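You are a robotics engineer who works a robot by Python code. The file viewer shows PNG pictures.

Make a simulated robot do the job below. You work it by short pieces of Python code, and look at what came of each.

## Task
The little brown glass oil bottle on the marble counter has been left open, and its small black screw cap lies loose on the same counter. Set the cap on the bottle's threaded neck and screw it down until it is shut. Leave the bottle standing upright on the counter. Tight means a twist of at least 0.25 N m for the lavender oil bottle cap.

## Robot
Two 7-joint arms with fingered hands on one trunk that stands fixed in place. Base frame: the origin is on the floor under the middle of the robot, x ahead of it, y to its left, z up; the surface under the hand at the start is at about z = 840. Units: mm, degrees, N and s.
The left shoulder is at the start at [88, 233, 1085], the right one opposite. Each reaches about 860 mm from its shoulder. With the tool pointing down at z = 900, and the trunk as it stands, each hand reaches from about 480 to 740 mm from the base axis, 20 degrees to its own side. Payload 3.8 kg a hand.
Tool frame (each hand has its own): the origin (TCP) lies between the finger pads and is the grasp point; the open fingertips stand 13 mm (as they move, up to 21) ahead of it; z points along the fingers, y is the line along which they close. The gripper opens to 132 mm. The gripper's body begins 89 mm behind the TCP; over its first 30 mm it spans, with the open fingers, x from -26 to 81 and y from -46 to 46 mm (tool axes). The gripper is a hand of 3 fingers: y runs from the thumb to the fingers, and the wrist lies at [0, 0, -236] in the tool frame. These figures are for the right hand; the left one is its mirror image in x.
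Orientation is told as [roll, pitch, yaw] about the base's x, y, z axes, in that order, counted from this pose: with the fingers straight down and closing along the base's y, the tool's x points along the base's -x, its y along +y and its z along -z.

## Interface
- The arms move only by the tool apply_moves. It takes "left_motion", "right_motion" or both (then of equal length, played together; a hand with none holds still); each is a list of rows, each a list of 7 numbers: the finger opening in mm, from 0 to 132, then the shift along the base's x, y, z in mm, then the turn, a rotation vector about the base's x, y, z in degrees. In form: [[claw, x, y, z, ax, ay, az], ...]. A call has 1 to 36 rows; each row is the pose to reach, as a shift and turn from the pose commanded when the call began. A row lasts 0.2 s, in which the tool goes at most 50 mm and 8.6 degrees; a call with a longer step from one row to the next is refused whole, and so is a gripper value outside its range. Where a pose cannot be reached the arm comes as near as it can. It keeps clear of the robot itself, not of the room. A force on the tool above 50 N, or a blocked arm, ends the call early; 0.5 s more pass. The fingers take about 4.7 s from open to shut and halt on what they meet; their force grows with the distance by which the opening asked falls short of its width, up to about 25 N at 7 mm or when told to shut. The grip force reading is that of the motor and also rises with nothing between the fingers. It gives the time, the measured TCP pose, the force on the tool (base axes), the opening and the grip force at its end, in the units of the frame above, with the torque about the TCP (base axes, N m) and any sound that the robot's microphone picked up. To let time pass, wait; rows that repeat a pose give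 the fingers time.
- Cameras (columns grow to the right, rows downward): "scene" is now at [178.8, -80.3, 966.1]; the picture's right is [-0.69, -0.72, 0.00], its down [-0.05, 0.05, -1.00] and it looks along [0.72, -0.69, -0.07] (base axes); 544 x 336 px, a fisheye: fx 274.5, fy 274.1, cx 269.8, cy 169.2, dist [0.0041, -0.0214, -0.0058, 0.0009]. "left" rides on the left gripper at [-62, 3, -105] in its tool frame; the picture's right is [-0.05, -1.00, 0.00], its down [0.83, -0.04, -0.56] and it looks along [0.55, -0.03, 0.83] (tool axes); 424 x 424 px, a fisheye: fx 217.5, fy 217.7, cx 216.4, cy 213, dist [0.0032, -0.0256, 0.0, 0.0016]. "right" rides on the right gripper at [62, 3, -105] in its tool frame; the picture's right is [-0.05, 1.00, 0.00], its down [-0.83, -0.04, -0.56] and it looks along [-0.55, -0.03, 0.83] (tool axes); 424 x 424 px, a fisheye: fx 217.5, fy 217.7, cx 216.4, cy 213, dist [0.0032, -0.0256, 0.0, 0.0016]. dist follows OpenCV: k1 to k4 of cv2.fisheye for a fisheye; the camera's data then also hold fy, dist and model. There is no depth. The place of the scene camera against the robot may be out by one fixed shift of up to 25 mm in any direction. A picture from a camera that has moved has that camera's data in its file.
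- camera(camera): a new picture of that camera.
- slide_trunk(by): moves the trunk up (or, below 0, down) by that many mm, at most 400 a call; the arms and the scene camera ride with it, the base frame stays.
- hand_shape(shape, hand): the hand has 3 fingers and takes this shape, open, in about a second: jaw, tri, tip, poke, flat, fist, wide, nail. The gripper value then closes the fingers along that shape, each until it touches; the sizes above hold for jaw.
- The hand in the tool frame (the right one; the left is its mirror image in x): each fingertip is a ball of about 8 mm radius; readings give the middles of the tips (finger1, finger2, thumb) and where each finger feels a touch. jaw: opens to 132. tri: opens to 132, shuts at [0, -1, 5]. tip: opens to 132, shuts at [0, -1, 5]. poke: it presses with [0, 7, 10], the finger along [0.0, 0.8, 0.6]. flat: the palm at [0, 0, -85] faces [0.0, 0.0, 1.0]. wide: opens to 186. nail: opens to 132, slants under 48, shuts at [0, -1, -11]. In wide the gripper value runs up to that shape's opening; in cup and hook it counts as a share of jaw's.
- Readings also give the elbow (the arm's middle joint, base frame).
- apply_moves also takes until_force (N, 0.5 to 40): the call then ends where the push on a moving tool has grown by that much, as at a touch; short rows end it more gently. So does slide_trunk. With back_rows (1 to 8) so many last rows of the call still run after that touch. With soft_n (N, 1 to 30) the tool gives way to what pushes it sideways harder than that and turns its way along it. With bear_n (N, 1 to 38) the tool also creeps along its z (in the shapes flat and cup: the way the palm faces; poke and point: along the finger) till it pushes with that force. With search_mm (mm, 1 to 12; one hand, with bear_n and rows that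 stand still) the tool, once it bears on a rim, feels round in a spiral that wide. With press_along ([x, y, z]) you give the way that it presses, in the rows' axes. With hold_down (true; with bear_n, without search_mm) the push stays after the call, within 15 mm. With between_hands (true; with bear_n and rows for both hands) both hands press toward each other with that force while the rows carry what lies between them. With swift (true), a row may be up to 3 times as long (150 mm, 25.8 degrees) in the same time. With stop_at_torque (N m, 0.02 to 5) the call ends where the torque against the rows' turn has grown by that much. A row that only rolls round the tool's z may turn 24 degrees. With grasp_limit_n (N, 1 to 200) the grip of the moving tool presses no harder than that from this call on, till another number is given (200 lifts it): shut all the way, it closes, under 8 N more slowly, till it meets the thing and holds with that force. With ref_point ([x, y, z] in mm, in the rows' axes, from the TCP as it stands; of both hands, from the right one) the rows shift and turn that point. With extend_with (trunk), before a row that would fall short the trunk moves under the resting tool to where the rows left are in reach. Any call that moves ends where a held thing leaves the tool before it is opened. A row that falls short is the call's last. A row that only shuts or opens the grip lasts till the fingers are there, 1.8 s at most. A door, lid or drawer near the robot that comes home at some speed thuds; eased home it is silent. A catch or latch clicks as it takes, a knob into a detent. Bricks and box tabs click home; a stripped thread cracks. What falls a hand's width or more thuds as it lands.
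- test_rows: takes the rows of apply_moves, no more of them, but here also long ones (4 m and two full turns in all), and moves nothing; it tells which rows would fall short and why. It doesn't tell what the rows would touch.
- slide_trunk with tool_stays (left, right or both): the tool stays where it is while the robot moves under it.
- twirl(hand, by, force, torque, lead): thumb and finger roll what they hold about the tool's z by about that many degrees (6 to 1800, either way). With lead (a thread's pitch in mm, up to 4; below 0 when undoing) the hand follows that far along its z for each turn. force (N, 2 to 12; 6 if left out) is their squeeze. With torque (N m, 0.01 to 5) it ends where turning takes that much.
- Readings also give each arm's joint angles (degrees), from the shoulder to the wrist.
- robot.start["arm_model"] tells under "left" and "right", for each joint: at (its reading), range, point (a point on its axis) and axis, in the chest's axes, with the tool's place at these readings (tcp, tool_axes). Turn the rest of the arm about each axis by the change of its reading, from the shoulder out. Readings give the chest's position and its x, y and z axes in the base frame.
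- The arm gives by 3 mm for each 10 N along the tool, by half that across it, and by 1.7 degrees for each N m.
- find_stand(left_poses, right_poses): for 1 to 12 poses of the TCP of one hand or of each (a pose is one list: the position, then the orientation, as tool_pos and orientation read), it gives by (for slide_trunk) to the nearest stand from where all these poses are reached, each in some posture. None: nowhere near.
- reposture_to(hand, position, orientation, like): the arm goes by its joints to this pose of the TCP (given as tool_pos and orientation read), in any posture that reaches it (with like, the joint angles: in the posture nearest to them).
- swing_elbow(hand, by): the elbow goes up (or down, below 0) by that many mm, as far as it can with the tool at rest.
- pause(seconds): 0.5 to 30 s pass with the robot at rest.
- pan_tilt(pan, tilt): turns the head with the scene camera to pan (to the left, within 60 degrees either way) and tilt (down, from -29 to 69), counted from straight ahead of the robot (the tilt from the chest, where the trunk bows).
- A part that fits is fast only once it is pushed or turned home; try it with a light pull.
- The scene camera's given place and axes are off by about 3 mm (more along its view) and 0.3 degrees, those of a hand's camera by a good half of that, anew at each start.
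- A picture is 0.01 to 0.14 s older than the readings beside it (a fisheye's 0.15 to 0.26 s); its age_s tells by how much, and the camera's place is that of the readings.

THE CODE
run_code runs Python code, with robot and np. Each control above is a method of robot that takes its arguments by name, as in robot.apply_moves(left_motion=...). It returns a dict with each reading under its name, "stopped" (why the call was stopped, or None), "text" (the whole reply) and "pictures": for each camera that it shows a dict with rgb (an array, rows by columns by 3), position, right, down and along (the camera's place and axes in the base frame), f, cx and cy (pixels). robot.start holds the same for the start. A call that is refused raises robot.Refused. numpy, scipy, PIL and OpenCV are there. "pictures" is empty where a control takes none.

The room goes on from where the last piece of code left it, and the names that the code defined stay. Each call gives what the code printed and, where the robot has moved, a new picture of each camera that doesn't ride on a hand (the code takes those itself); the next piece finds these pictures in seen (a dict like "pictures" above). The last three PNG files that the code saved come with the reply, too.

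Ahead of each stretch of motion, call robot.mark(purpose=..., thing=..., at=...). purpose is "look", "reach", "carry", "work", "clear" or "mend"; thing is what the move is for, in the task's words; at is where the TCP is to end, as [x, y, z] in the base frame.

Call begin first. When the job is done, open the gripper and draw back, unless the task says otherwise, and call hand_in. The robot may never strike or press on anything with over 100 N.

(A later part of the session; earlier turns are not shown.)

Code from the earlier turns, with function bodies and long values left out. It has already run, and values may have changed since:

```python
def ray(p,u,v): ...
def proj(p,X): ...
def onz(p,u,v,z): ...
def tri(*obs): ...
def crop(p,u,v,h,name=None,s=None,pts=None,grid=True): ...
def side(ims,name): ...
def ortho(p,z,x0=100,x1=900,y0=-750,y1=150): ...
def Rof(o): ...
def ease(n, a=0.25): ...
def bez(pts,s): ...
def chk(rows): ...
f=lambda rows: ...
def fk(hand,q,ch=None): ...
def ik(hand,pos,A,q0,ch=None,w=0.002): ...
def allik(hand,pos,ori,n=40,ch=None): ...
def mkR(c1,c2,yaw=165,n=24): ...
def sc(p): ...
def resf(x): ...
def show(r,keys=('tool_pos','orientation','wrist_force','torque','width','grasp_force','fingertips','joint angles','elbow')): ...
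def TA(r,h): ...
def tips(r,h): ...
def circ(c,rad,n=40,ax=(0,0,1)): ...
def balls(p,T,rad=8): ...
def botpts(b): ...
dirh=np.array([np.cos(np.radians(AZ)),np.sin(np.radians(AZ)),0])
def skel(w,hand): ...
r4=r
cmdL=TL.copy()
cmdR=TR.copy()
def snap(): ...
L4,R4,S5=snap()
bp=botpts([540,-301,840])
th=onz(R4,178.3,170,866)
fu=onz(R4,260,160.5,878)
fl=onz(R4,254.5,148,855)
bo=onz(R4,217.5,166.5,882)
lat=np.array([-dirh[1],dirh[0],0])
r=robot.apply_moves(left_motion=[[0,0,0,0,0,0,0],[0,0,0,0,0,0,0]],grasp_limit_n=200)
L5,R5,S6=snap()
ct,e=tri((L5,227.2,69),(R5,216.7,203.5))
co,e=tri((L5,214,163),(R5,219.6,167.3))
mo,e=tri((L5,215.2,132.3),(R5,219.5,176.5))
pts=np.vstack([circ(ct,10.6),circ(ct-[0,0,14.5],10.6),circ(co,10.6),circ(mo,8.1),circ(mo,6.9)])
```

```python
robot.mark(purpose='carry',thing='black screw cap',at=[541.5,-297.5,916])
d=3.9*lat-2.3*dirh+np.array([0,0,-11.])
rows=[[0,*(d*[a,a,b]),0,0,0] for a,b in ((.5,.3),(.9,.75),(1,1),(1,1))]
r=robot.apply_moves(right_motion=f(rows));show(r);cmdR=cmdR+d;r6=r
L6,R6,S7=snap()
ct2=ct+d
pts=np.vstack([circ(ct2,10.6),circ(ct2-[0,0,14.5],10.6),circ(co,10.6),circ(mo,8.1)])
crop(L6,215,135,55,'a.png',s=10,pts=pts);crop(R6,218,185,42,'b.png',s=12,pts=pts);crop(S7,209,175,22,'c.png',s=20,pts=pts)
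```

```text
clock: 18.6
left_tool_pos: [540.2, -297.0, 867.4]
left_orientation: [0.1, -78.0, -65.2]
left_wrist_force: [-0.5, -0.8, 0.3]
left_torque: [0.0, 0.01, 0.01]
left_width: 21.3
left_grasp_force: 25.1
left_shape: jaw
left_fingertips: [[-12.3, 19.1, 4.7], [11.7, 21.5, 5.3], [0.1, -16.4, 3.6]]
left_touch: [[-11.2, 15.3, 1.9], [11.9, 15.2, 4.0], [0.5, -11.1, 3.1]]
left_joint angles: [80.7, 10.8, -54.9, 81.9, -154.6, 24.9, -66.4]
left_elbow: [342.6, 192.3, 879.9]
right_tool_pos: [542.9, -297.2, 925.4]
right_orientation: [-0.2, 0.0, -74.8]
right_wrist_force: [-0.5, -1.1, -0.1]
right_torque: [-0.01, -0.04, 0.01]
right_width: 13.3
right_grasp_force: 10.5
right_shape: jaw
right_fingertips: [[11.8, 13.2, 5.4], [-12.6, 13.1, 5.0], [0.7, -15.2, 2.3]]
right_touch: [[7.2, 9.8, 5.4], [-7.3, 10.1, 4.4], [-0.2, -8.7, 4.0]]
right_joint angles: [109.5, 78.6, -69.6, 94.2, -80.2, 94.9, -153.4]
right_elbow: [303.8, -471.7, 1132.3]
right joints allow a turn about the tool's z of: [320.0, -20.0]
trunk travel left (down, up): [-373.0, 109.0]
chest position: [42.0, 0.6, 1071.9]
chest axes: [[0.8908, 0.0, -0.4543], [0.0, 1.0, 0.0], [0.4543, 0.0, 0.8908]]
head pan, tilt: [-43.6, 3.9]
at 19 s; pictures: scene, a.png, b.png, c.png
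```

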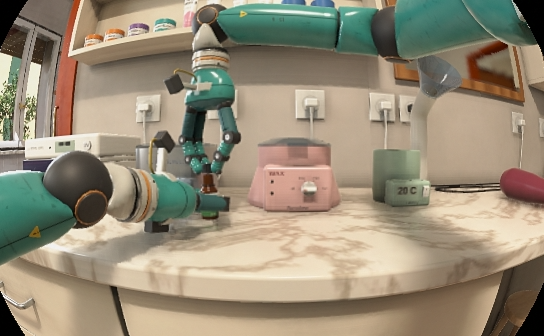

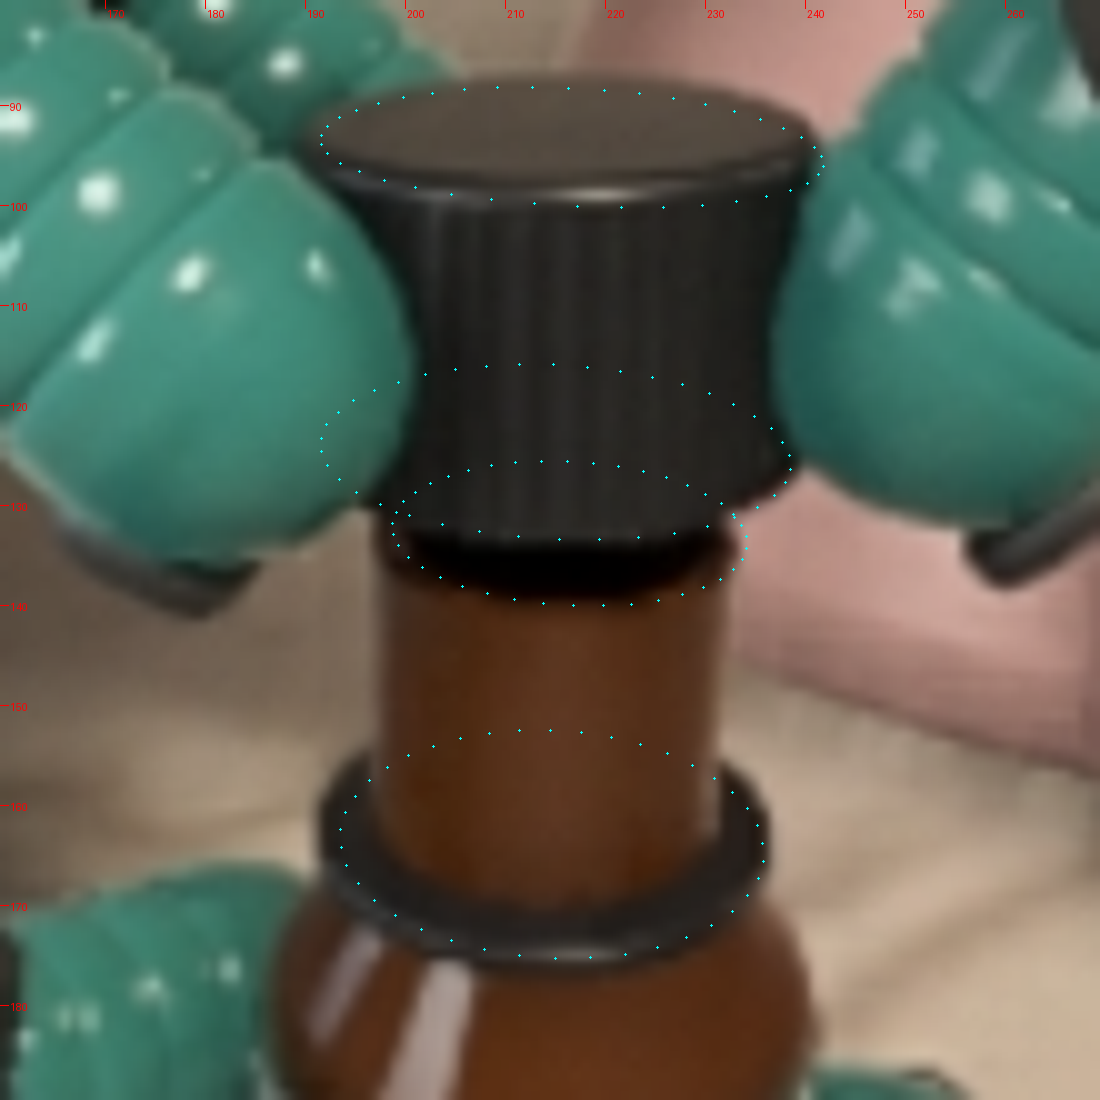

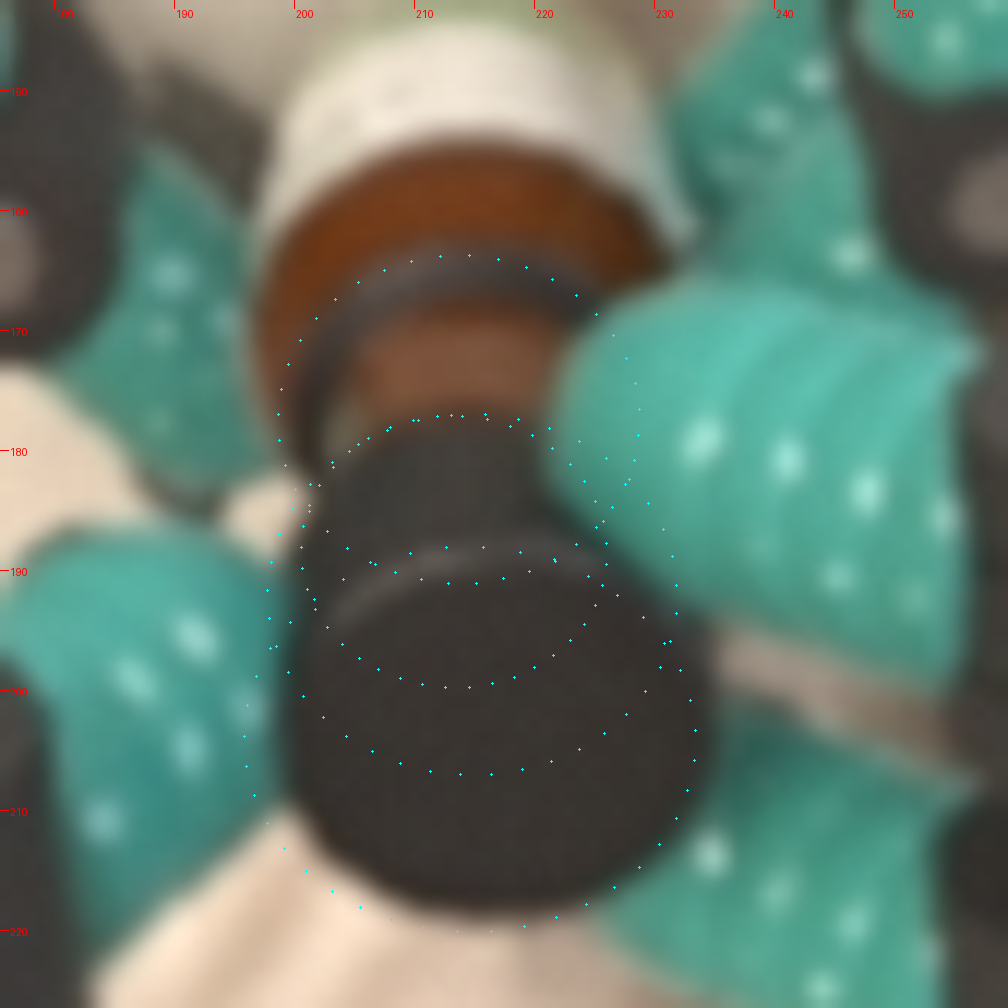

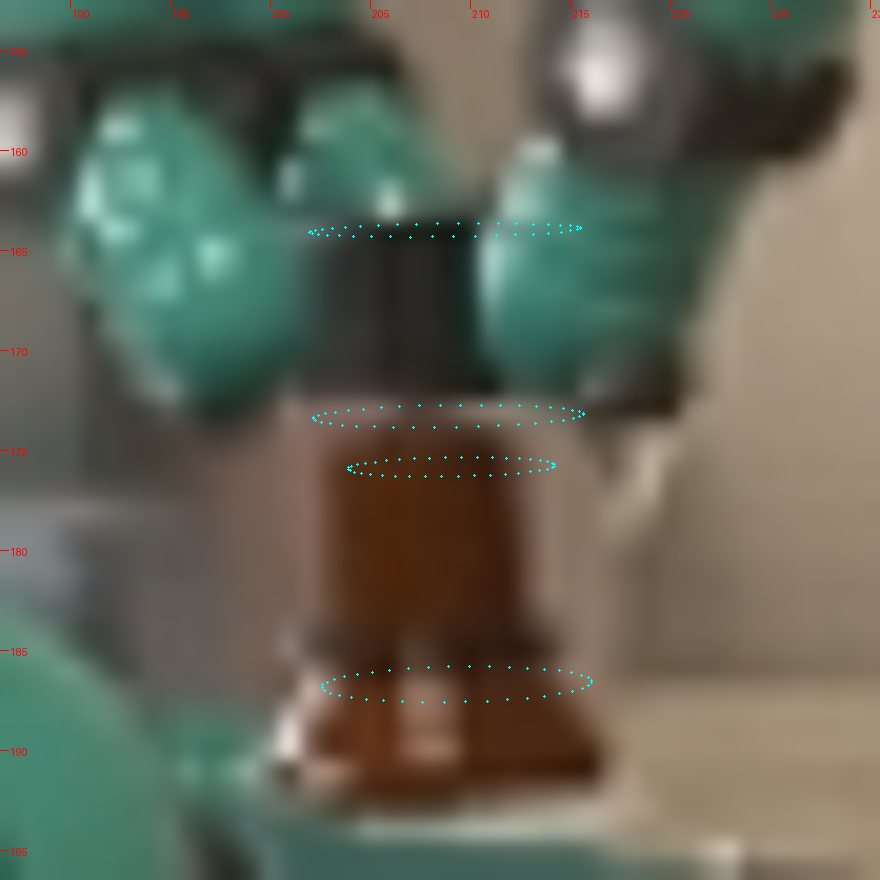

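```python
a,_=tri((L6,215.2,93.4),(R6,216.7,203.5));b,_=tri((L6,214,163),(R6,214.7,176.6));print(a,b,(b-a)@lat,(b-a)@dirh)
off=np.clip((b-a)@dirh,-1,1)*0.6*dirh-0.3*lat
rows=[[0,*(off*min(1,(i+1)/2)+[0,0,-z]),0,0,0] for i,z in enumerate([1,2.2,3.4,4.6,5.8,7,8.2,9.4,10.6,11.8,13,14.2,15.4])]
r=robot.apply_moves(right_motion=f(rows),until_force=3);show(r);r7=r
L7,R7,S8=snap()
crop(L7,215,145,60,'a.png',s=9,pts=circ(co,10.6));crop(R7,218,185,42,'b.png',s=10);crop(S8,209,180,22,'c.png',s=20)
```

```text
[ 542.99 -299.22  925.99] [ 541.46 -298.69  891.04] -1.1608488404529755 -1.1321494704679373
clock: 20.4
left_tool_pos: [540.1, -297.0, 867.4]
left_orientation: [0.1, -78.0, -65.2]
left_wrist_force: [0.4, -0.4, -0.5]
left_torque: [0.03, -0.01, -0.04]
left_width: 21.3
left_grasp_force: 25.2
left_shape: jaw
left_fingertips: [[-12.3, 19.1, 4.7], [11.7, 21.5, 5.3], [0.1, -16.4, 3.6]]
left_touch: [[-11.6, 15.1, 2.8], [12.5, 15.6, 3.6], [-0.9, -11.2, 2.8]]
left_joint angles: [80.7, 10.8, -54.9, 81.9, -154.6, 25.0, -66.4]
left_elbow: [342.6, 192.3, 879.9]
right_tool_pos: [540.2, -297.9, 920.5]
right_orientation: [-0.2, 0.0, -74.9]
right_wrist_force: [-0.1, -0.2, 0.4]
right_torque: [0.03, 0.05, 0.01]
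right_width: 13.8
right_grasp_force: 10.0
right_shape: jaw
right_fingertips: [[11.8, 13.2, 5.4], [-12.6, 13.1, 5.0], [0.7, -15.2, 2.3]]
right_touch: [[7.0, 9.8, 4.4], [-6.2, 9.9, 4.8], [-0.5, -9.5, 3.8]]
right_joint angles: [108.9, 78.7, -69.6, 94.7, -80.5, 94.4, -153.2]
right_elbow: [299.7, -470.7, 1128.9]
right joints allow a turn about the tool's z of: [320.0, -20.0]
trunk travel left (down, up): [-373.0, 109.0]
chest position: [42.0, 0.6, 1071.9]
chest axes: [[0.8908, 0.0, -0.4543], [0.0, 1.0, 0.0], [0.4543, 0.0, 0.8908]]
head pan, tilt: [-43.6, 3.9]
stopped in row 7 (right hand): the force on the tool changed by as much as was asked; the commanded pose now lies on the row's line, as far along as the tool got
at 20 s; pictures: scene, a.png, b.png, c.png
```

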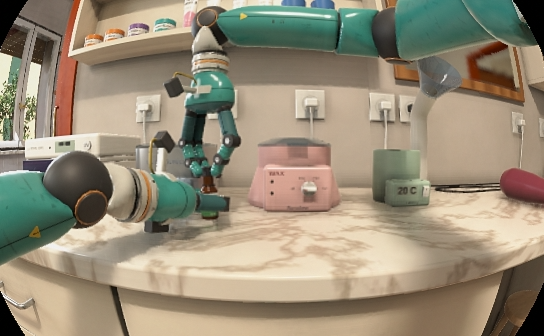

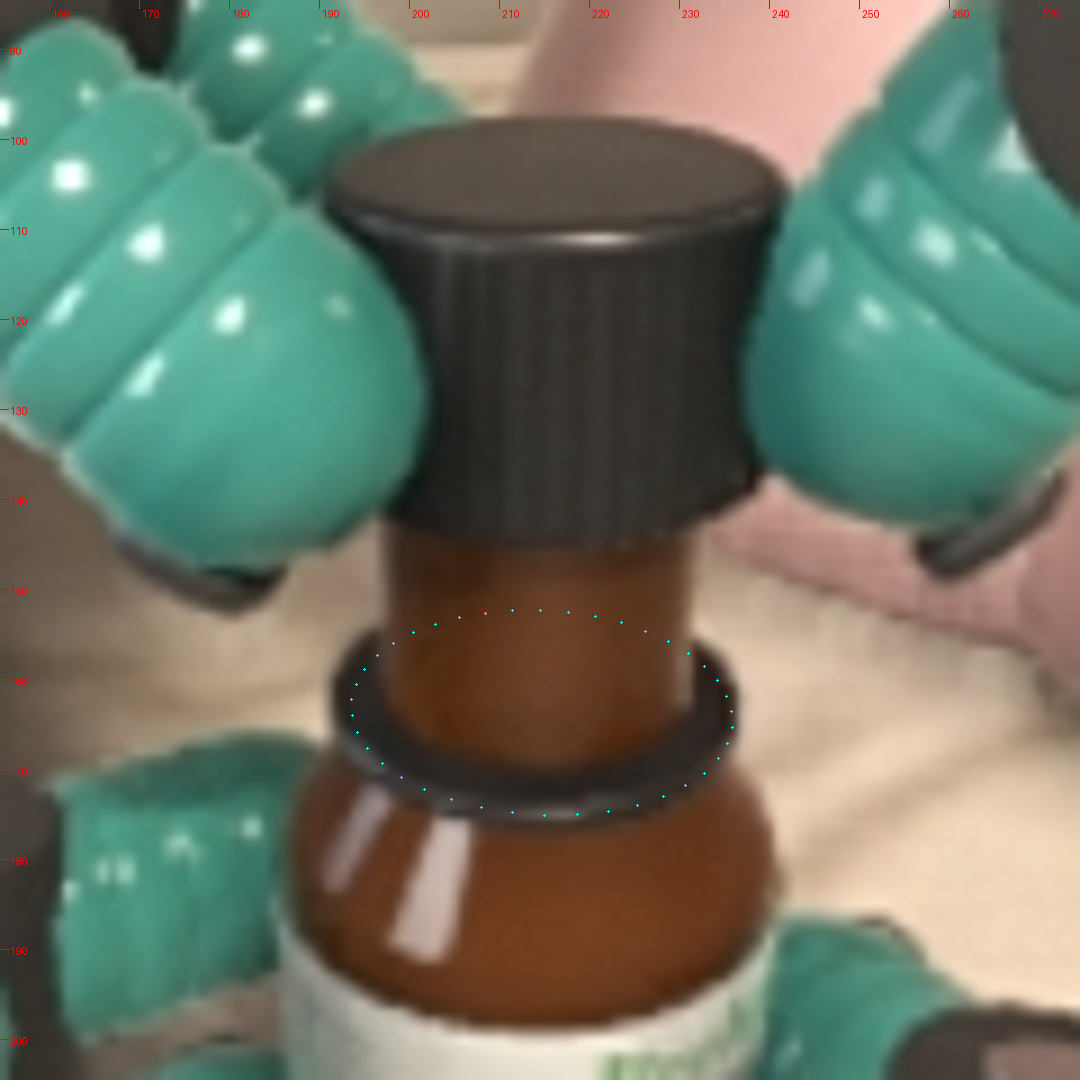

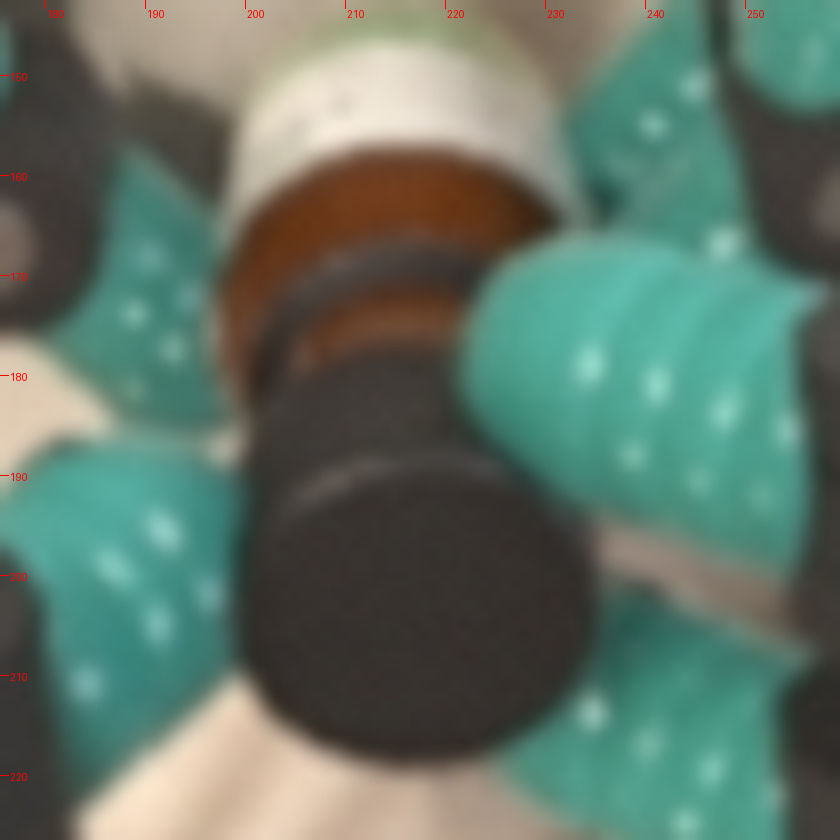

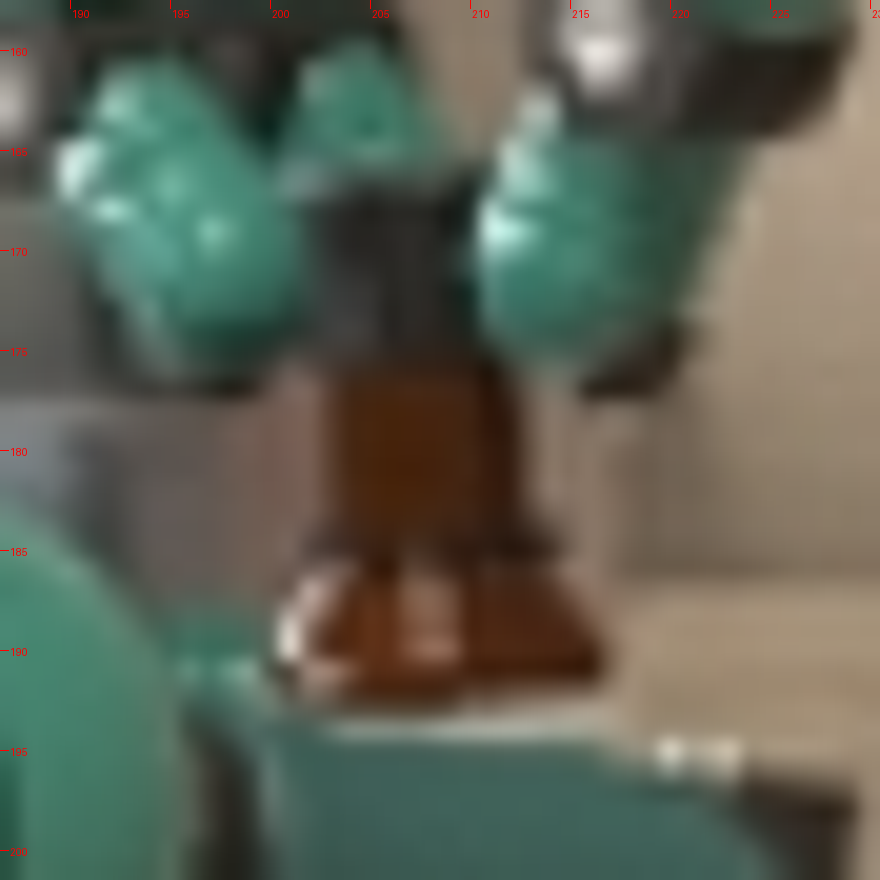

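```python
a,_=tri((L7,216.3,104.6),(R7,216.7,203.5));b,_=tri((L7,214,163),(R7,215.8,180.3));print(a,b,(b-a)@lat,(b-a)@dirh)
def brief(r):
    for l in r['text'].split('\n'):
        if not any(l.startswith(k) for k in ('trunk','chest','head','left_shape','right_shape','left_elbow','right_elbow','left_joint','left joints')): print(l)
robot.mark(purpose='work',thing='black screw cap',at=[541,-297.5,915])
r=robot.apply_moves(right_motion=[[0,0,0,0,0,0,0]]*5,bear_n=4);brief(r);r8=r
L8,R8,S9=snap()
crop(L8,215,145,60,'a.png',s=9,pts=circ(co,10.6));crop(R8,218,185,42,'b.png',s=10);crop(S9,209,180,22,'c.png',s=20)
```

```text
[ 541.68 -298.29  921.16] [ 541.   -298.    891.45] -0.4907149523423101 -0.5477618172892882
clock: 21.7
left_tool_pos: [540.3, -297.0, 867.3]
left_orientation: [0.1, -78.0, -65.0]
left_wrist_force: [1.3, -0.7, 0.8]
left_mean force: [0.19, -0.34, 0.11]
left_torque: [-0.01, 0.05, 0.02]
left_width: 21.4
left_grasp_force: 24.5
left_fingertips: [[-12.3, 19.1, 4.7], [11.7, 21.5, 5.3], [0.1, -16.4, 3.6]]
left_touch: [[-10.9, 14.6, 3.7], [13.2, 15.9, 3.8], [0.2, -10.5, 4.0]]
right_tool_pos: [541.2, -296.2, 914.4]
right_orientation: [-0.1, 0.0, -74.8]
right_wrist_force: [-0.7, 0.7, 1.1]
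right_mean force: [-0.37, -0.07, 0.0]
right_torque: [-0.01, -0.05, 0.02]
right_width: 13.8
right_grasp_force: 10.0
right_fingertips: [[11.8, 13.2, 5.4], [-12.6, 13.1, 5.0], [0.7, -15.2, 2.3]]
right_touch: [[7.6, 10.2, 5.3], [-7.5, 10.2, 4.6], [0.1, -9.3, 4.1]]
right_joint angles: [108.1, 78.6, -69.8, 95.0, -81.0, 93.4, -153.0]
right joints allow a turn about the tool's z of: [320.0, -20.0]
at 22 s; pictures: scene, a.png, b.png, c.png
```

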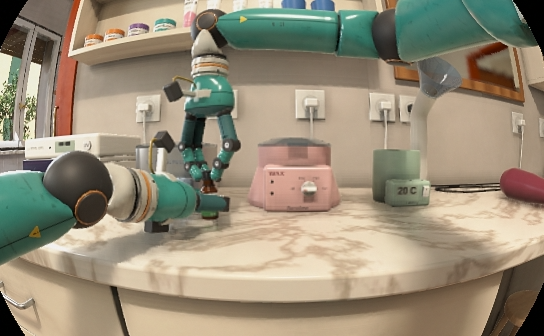

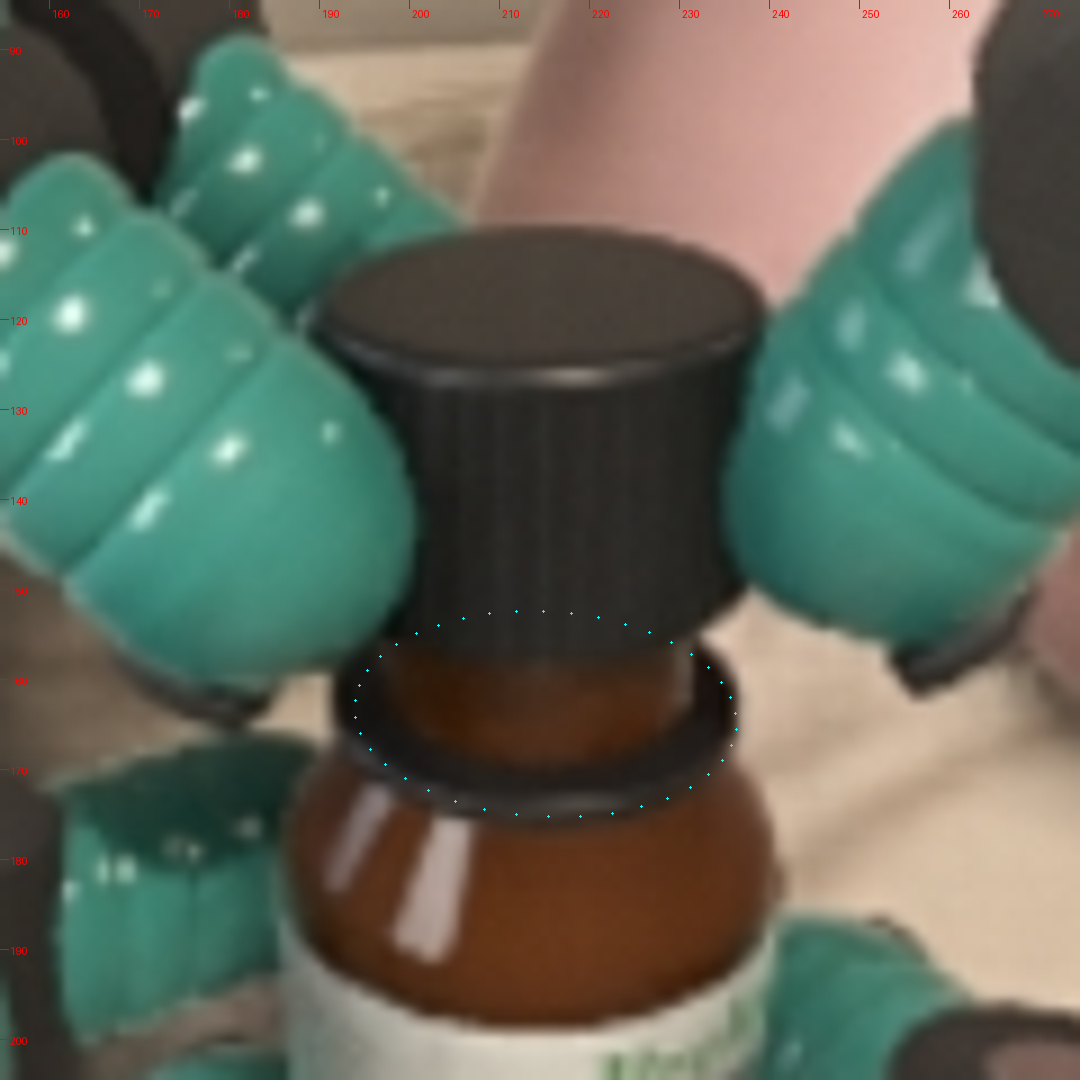

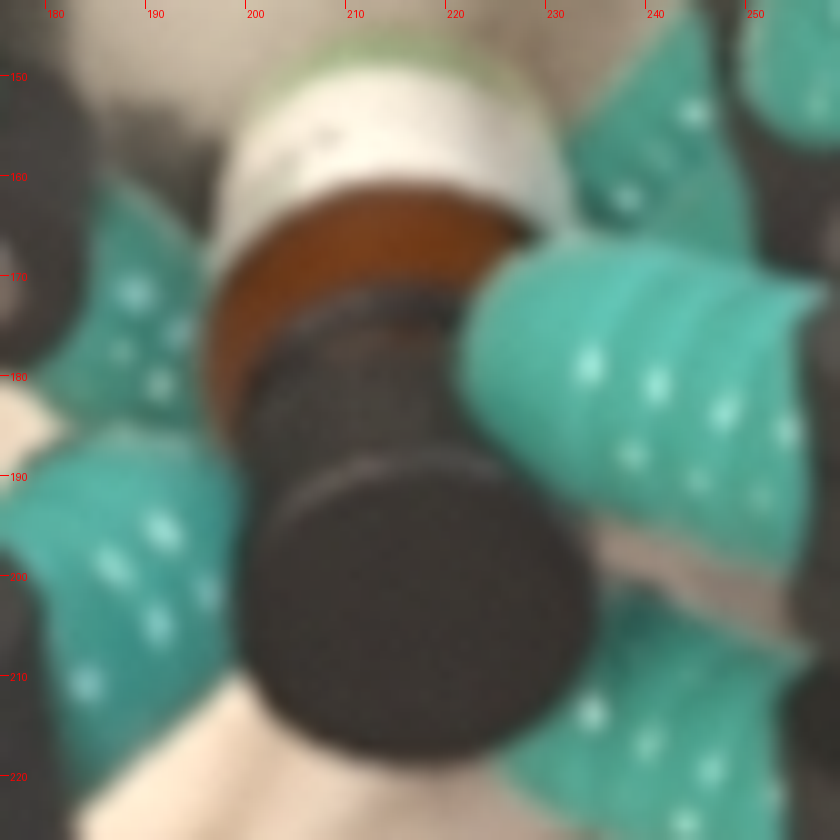

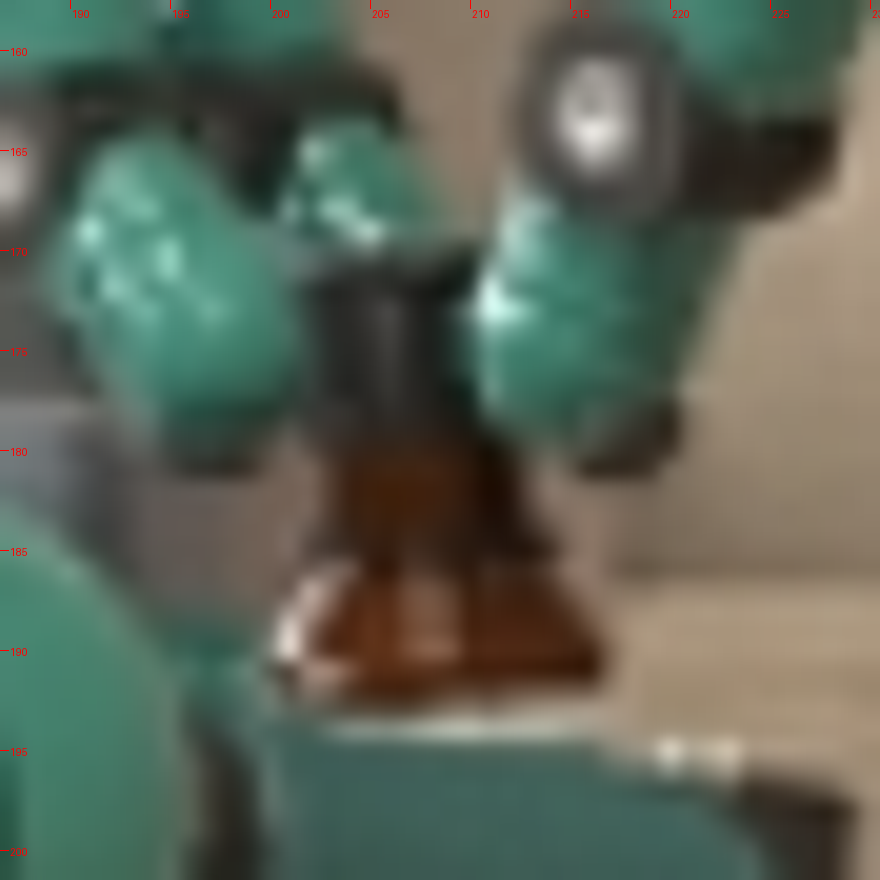

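```python
p,A=TA(r8,'right')
ref=1.6*A[:,1]
ang=[0,0,0]+list(np.cumsum([5,10,13]+[15]*18+[11,6]))
print(ang[-1],len(ang))
rows=[[0,0,0,0,0,0,-a] for a in ang]
try:
    r=robot.apply_moves(right_motion=f(rows),bear_n=4,stop_at_torque=0.13,ref_point=list(map(float,ref)));brief(r);r9=r
    L9,R9,S10=snap()
    crop(L9,215,145,70,'a.png',s=7,pts=circ(co,10.6));crop(R9,218,185,60,'b.png',s=7);crop(S10,209,185,36,'c.png',s=12)
except robot.Refused as e: print('refused',e)
```

```text
315 26
clock: 27.1
left_tool_pos: [540.6, -296.9, 867.5]
left_orientation: [-0.7, -77.8, -64.4]
left_wrist_force: [1.4, 0.1, 0.3]
left_torque: [-0.01, 0.05, -0.08]
left_width: 21.4
left_grasp_force: 24.7
left_fingertips: [[-12.3, 19.1, 4.7], [11.7, 21.5, 5.3], [0.1, -16.4, 3.6]]
left_touch: [[-10.6, 14.6, 3.1], [12.6, 16.5, 4.3], [0.1, -11.2, 2.9]]
right_tool_pos: [540.9, -297.9, 909.3]
right_orientation: [0.4, 0.2, 3.0]
right_wrist_force: [-1.4, -0.1, 1.5]
right_torque: [0.07, 0.0, 0.06]
right_width: 14.0
right_grasp_force: 9.8
right_fingertips: [[12.2, 11.3, 3.7], [-11.4, 16.0, 5.1], [-0.1, -13.7, 2.8]]
right_touch: [[7.5, 8.5, 4.0], [-7.9, 12.3, 4.4], [-0.8, -7.7, 2.8]]
right_joint angles: [107.8, 78.9, -70.1, 94.9, -80.8, 92.8, 128.7]
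right joints allow a turn about the tool's z of: [40.0, -300.0]
stopped in row 24 (right hand): the torque grew by the amount asked; the commanded pose is now the measured one
at 27 s; pictures: scene, a.png, b.png, c.png
```

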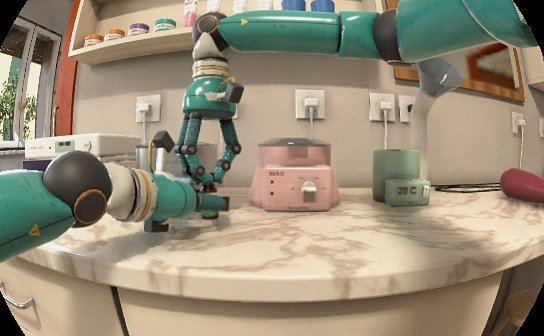

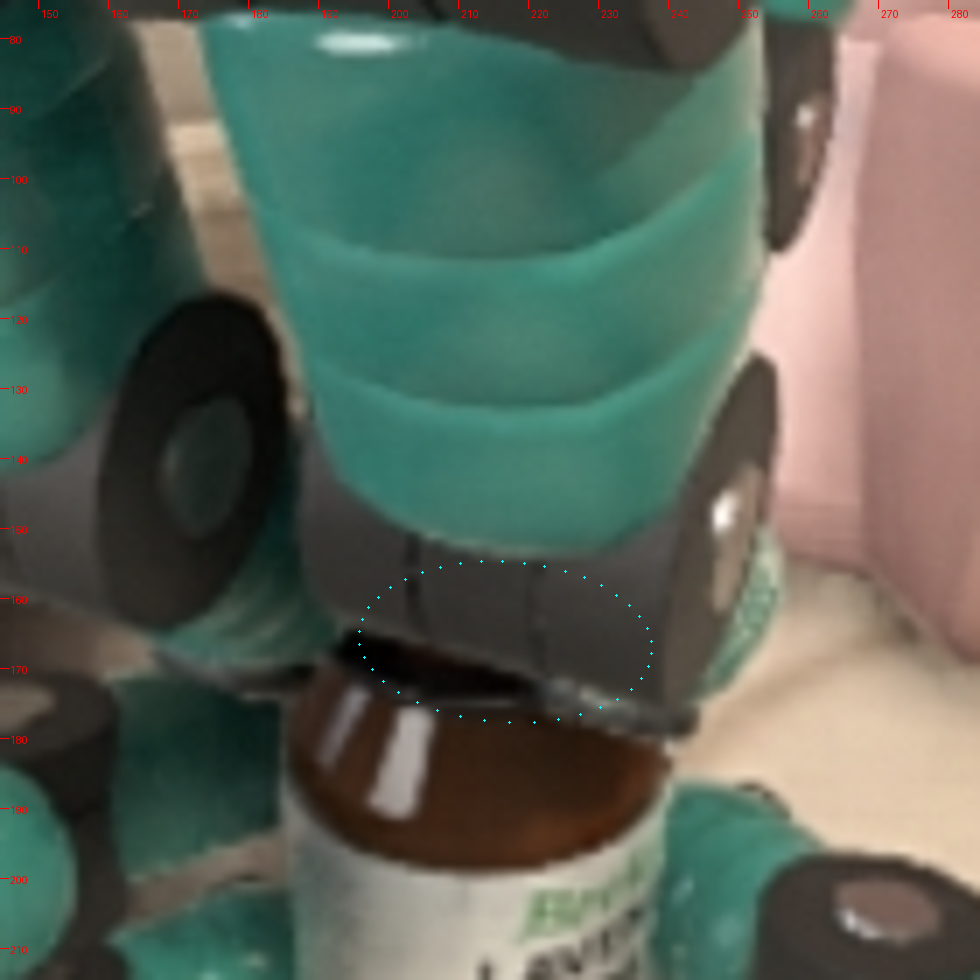

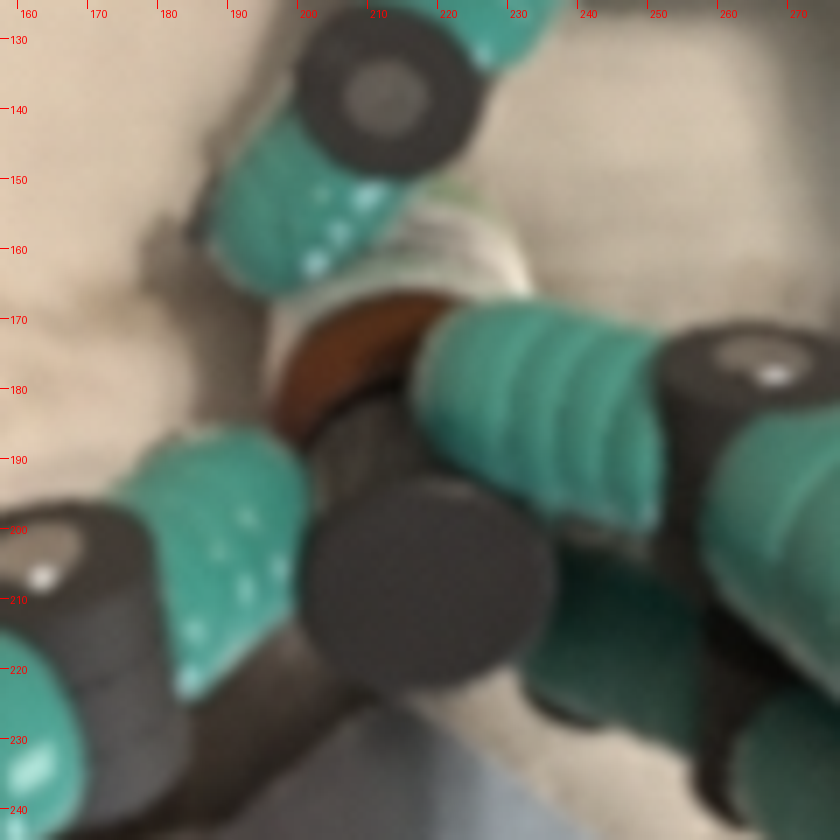

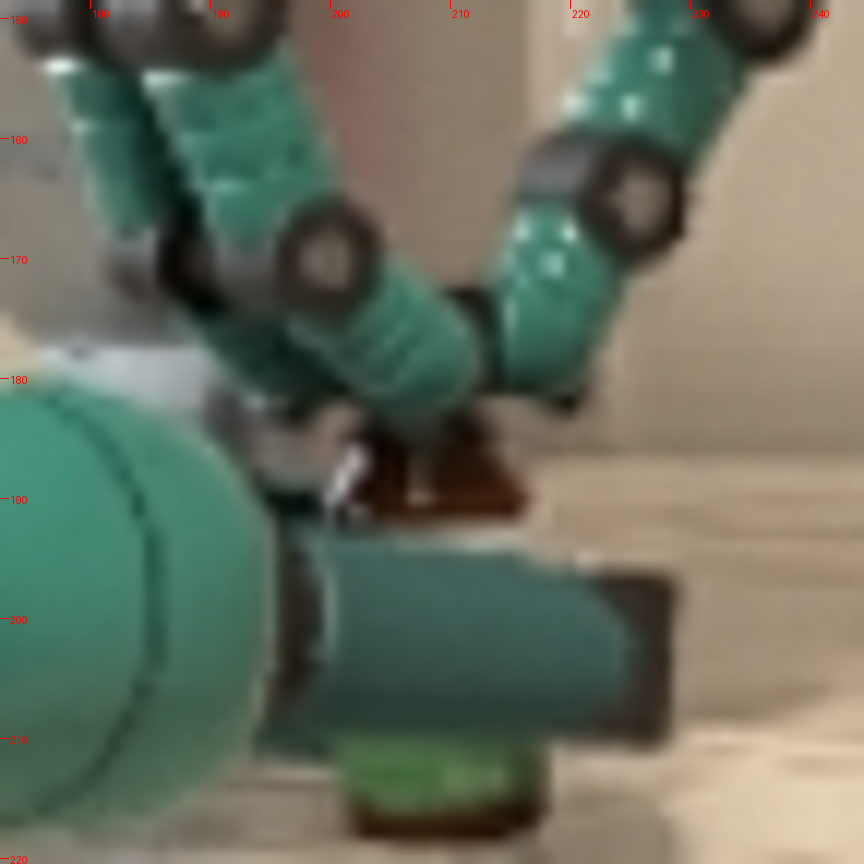

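```python
p,A=TA(r9,'right')
ref=-1.3*A[:,0]+2.6*A[:,1]
ang=[0]+list(np.arange(1,19)*2.0)
rows=[[0,0,0,-a/150,0,0,-a] for a in ang]
robot.mark(purpose='work',thing='black screw cap',at=[541,-298,909])
r=robot.apply_moves(right_motion=f(rows),grasp_limit_n=200,stop_at_torque=0.29,ref_point=list(map(float,ref)));brief(r);r10=r
L10,R10,S11=snap()
crop(L10,215,175,80,'a.png',s=6);crop(R10,218,185,60,'b.png',s=7);crop(S11,209,185,36,'c.png',s=12)
```

```text
clock: 33.8
left_tool_pos: [541.4, -298.4, 867.4]
left_orientation: [-1.2, -77.9, -64.2]
left_wrist_force: [4.0, -1.5, 0.0]
left_torque: [0.01, 0.13, -0.25]
left_width: 21.4
left_grasp_force: 24.8
left_fingertips: [[-12.3, 19.1, 4.7], [11.7, 21.5, 5.3], [0.5, -15.8, 3.4]]
left_touch: [[-11.2, 16.4, 3.8], [11.6, 15.3, 4.6], [-1.3, -10.6, 2.6]]
right_tool_pos: [539.6, -295.2, 909.4]
right_orientation: [0.4, 0.2, -32.5]
right_wrist_force: [-3.6, 1.7, 0.2]
right_torque: [0.04, 0.01, 0.23]
right_width: 12.5
right_grasp_force: 24.6
right_fingertips: [[12.0, 4.8, 4.6], [-11.5, 17.2, 5.3], [0.1, -12.9, 1.1]]
right_touch: [[6.4, 5.1, 3.9], [-9.8, 12.3, 4.8], [-2.4, -6.6, 2.2]]
right_joint angles: [107.9, 79.1, -70.3, 95.6, -80.7, 92.3, 164.5]
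right joints allow a turn about the tool's z of: [0.0, -330.0]
at 34 s; pictures: scene, a.png, b.png, c.png
```

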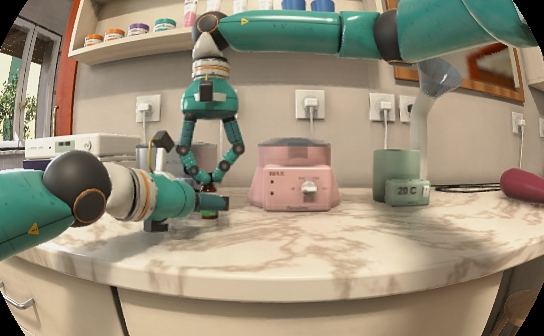

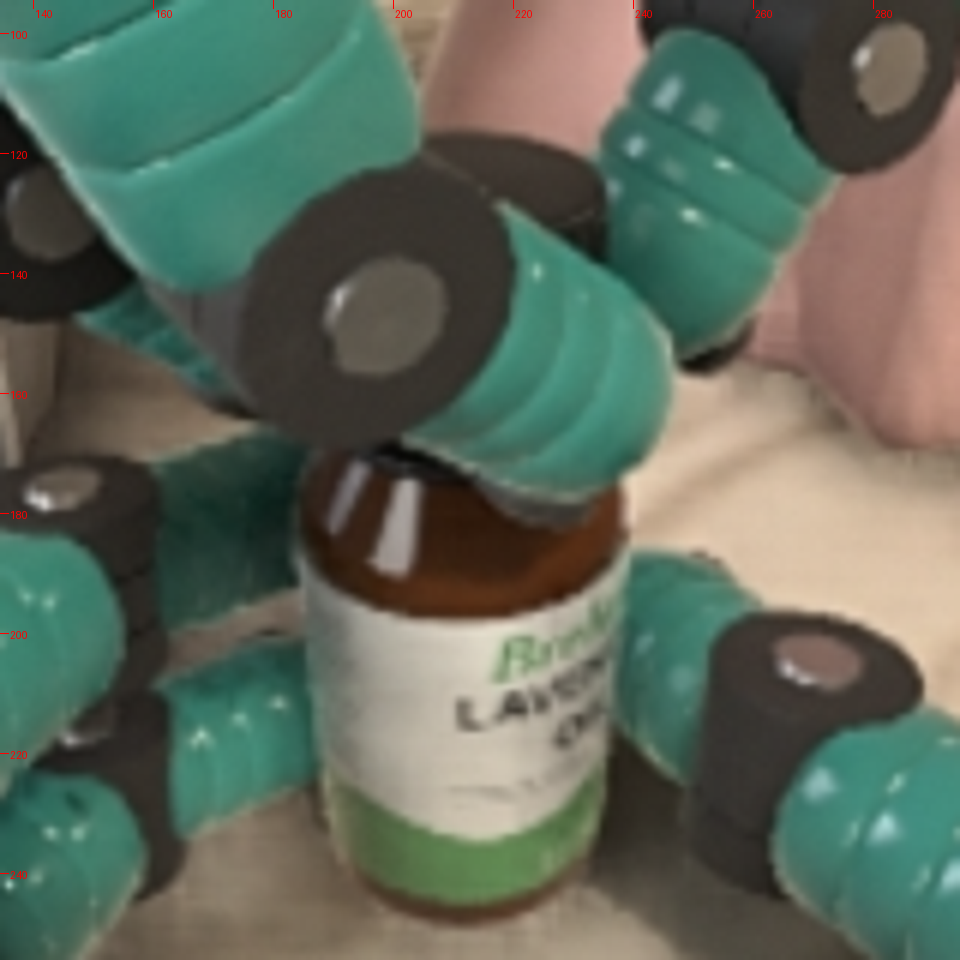

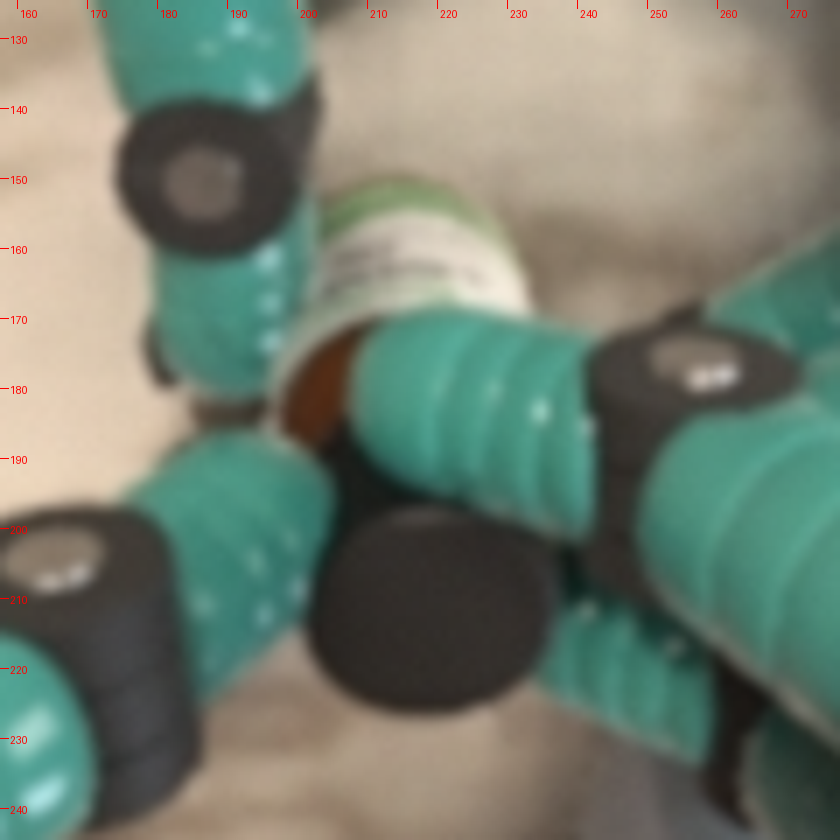

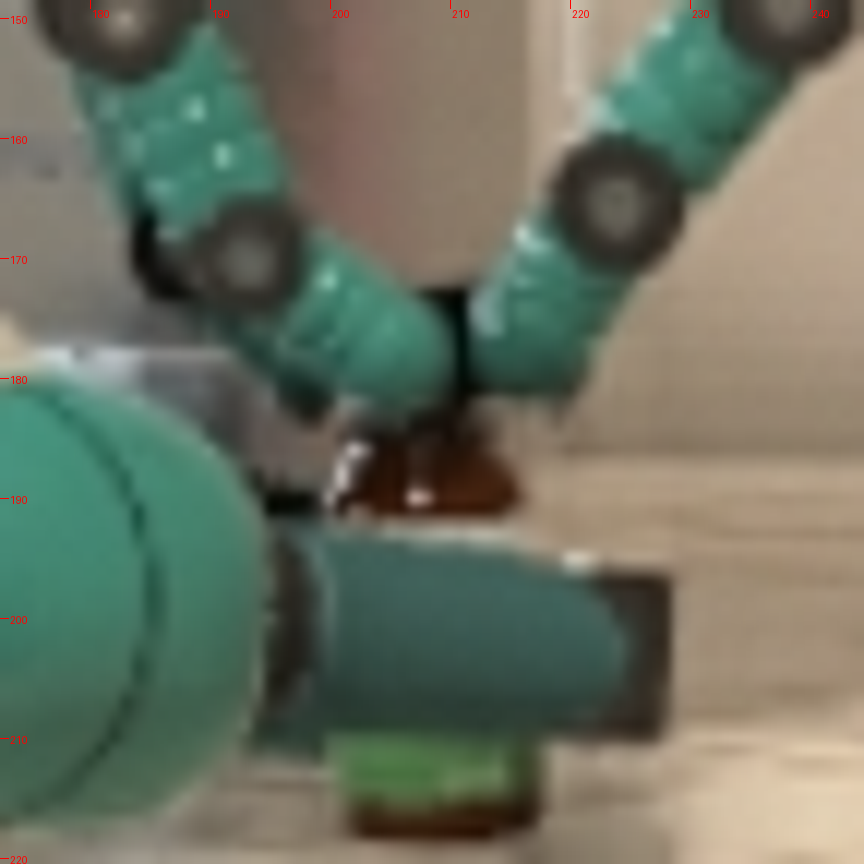

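```python
ref=2.3*lat+1.8*dirh
rows=[[0,0,0,0,0,0,a] for a in np.arange(1,10)*2.6]
t=robot.test_rows(left_motion=f(rows));print(t['text'])
if 'every row is in reach' in t['text']:
    robot.mark(purpose='work',thing='oil bottle and its screw cap',at=[541,-299,867])
    r=robot.apply_moves(left_motion=f(rows),stop_at_torque=0.11,ref_point=list(map(float,ref)));brief(r);r11=r
    L11,R11,S12=snap()
    crop(L11,215,175,80,'a.png',s=6);crop(R11,218,185,60,'b.png',s=7);crop(S12,209,185,36,'c.png',s=12)
```

```text
left hand would fall short: row 5, 6, 7, 8, 9 (row 5: joint 5 at its end (1 is at the shoulder); short by 1.0 mm and 4.0 degrees; another posture of the arm reaches the last pose; with extend_with the robot looks for a place from which the rows are in reach)
left fingertips at the last pose, as now bent (base frame): [[559.0, -288.0, 878.0], [556.0, -284.0, 854.0], [532.0, -312.0, 867.0]]
at 34 s; pictures: scene
```

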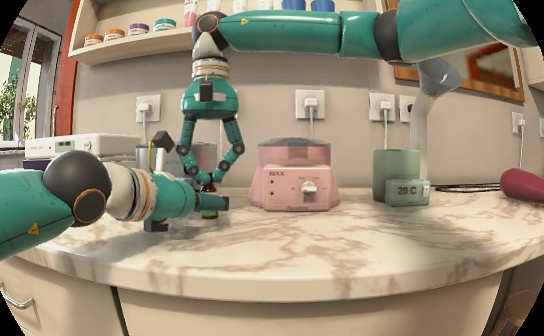

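```python
for tot in (5,7,9,11):
    t=robot.test_rows(left_motion=f([[0,0,0,0,0,0,tot*(i+1)/8] for i in range(8)]));print('L',tot,t['text'].split('\n')[0][:200])
for tot in (5,8,11,14,18):
    t=robot.test_rows(right_motion=f([[0,0,0,0,0,0,-tot*(i+1)/8] for i in range(8)]));print('R',tot,t['text'].split('\n')[0][:200])
ch=(np.array(r10['chest position']),np.array(r10['chest axes']).T)
q=np.array(r10['left_joint angles']);p,A,_=fk('left',q,ch)
for a in range(0,24,3):
    q,e=ik('left',p,Rof([0,0,a]).as_matrix()@A,q,ch);print(a,q,e,fk('left',q,ch)[2][3])
print(robot.camera(camera='left')['text'])
```

```text
L 5 every row is in reach
L 7 every row is in reach
L 9 every row is in reach
L 11 every row is in reach
R 5 every row is in reach
R 8 every row is in reach
R 11 every row is in reach
R 14 every row is in reach
R 18 every row is in reach
0 [  81.5   11.4  -55.7   81.4 -152.9   24.2  -66.6] 1.7192226382782136e-14 [347.07 193.12 883.38]
3 [  78.55    8.84  -52.65   82.61 -159.29   27.97  -64.96] 3.768094205193757e-05 [334.47 185.07 868.77]
6 [  74.42    4.84  -47.97   83.47 -164.     31.89  -67.71] 0.00010883036958058674 [314.75 171.75 849.97]
9 [  60.    -14.23  -26.48   83.46 -164.     39.67 -101.63] 0.0023866353822457986 [226.45 102.12 810.1 ]
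12 [  55.22  -23.    -17.94   83.09 -164.     40.59 -115.7 ] 6.873800065649603 [190.46  69.29 812.03]
15 [  54.48  -23.    -18.21   82.88 -164.     38.57 -115.55] 14.512214008338054 [187.62  70.06 810.28]
18 [  53.74  -23.    -18.49   82.63 -164.     36.47 -115.46] 22.1324151353387 [184.73  70.83 808.56]
21 [  52.99  -23.    -18.77   82.34 -164.     34.29 -115.42] 29.73163007754175 [181.82  71.59 806.88]
taken
at 34 s; pictures: scene
```

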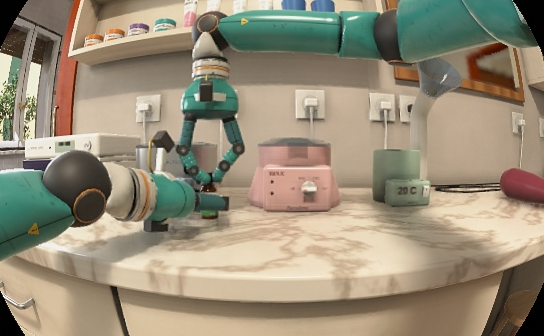

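```python
p,A=TA(r10,'right')
ref=-5.0*A[:,0]+3.0*A[:,1]
n=8
rl=f([[0,0,0,0,0,0,5.5*(i+1)/n] for i in range(n)]);rr=f([[0,0,0,0,0,0,-13*(i+1)/n] for i in range(n)])
robot.mark(purpose='work',thing='black screw cap',at=[541,-296,909])
r=robot.apply_moves(left_motion=rl,right_motion=rr,stop_at_torque=0.12,ref_point=list(map(float,ref)));brief(r);r11=r
L11,R11,S12=snap()
crop(L11,215,175,80,'a.png',s=6);crop(R11,218,185,60,'b.png',s=7);crop(S12,209,185,36,'c.png',s=12)
```

```text
clock: 36.2
left_tool_pos: [543.8, -298.7, 864.6]
left_orientation: [-1.5, -77.8, -58.3]
left_wrist_force: [5.3, -2.9, -0.3]
left_torque: [-0.08, 0.11, -0.05]
left_width: 3.0
left_grasp_force: 24.9
left_fingertips: [[-12.4, 7.2, 1.4], [11.7, 1.6, 0.8], [0.0, -4.7, 2.6]]
left_touch: [[-11.6, 10.9, -6.3], [11.1, 16.8, -18.5], [-1.4, -9.0, -16.7]]
right_tool_pos: [539.0, -294.6, 910.9]
right_orientation: [0.4, 0.4, -45.9]
right_wrist_force: [-5.5, 2.7, 2.7]
right_torque: [0.12, 0.14, 0.03]
right_width: 12.9
right_grasp_force: 24.7
right_fingertips: [[11.7, 5.4, 2.2], [-12.1, 16.2, 4.9], [-0.2, -12.6, 2.6]]
right_touch: [[7.6, 2.5, 6.6], [-10.3, 12.6, 4.6], [-2.3, -7.8, 2.3]]
right_joint angles: [142.5, 77.3, -119.3, 95.4, -64.6, 73.2, 172.1]
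right joints allow a turn about the tool's z of: [0.0, -350.0]
at 36 s; pictures: scene, a.png, b.png, c.png
```

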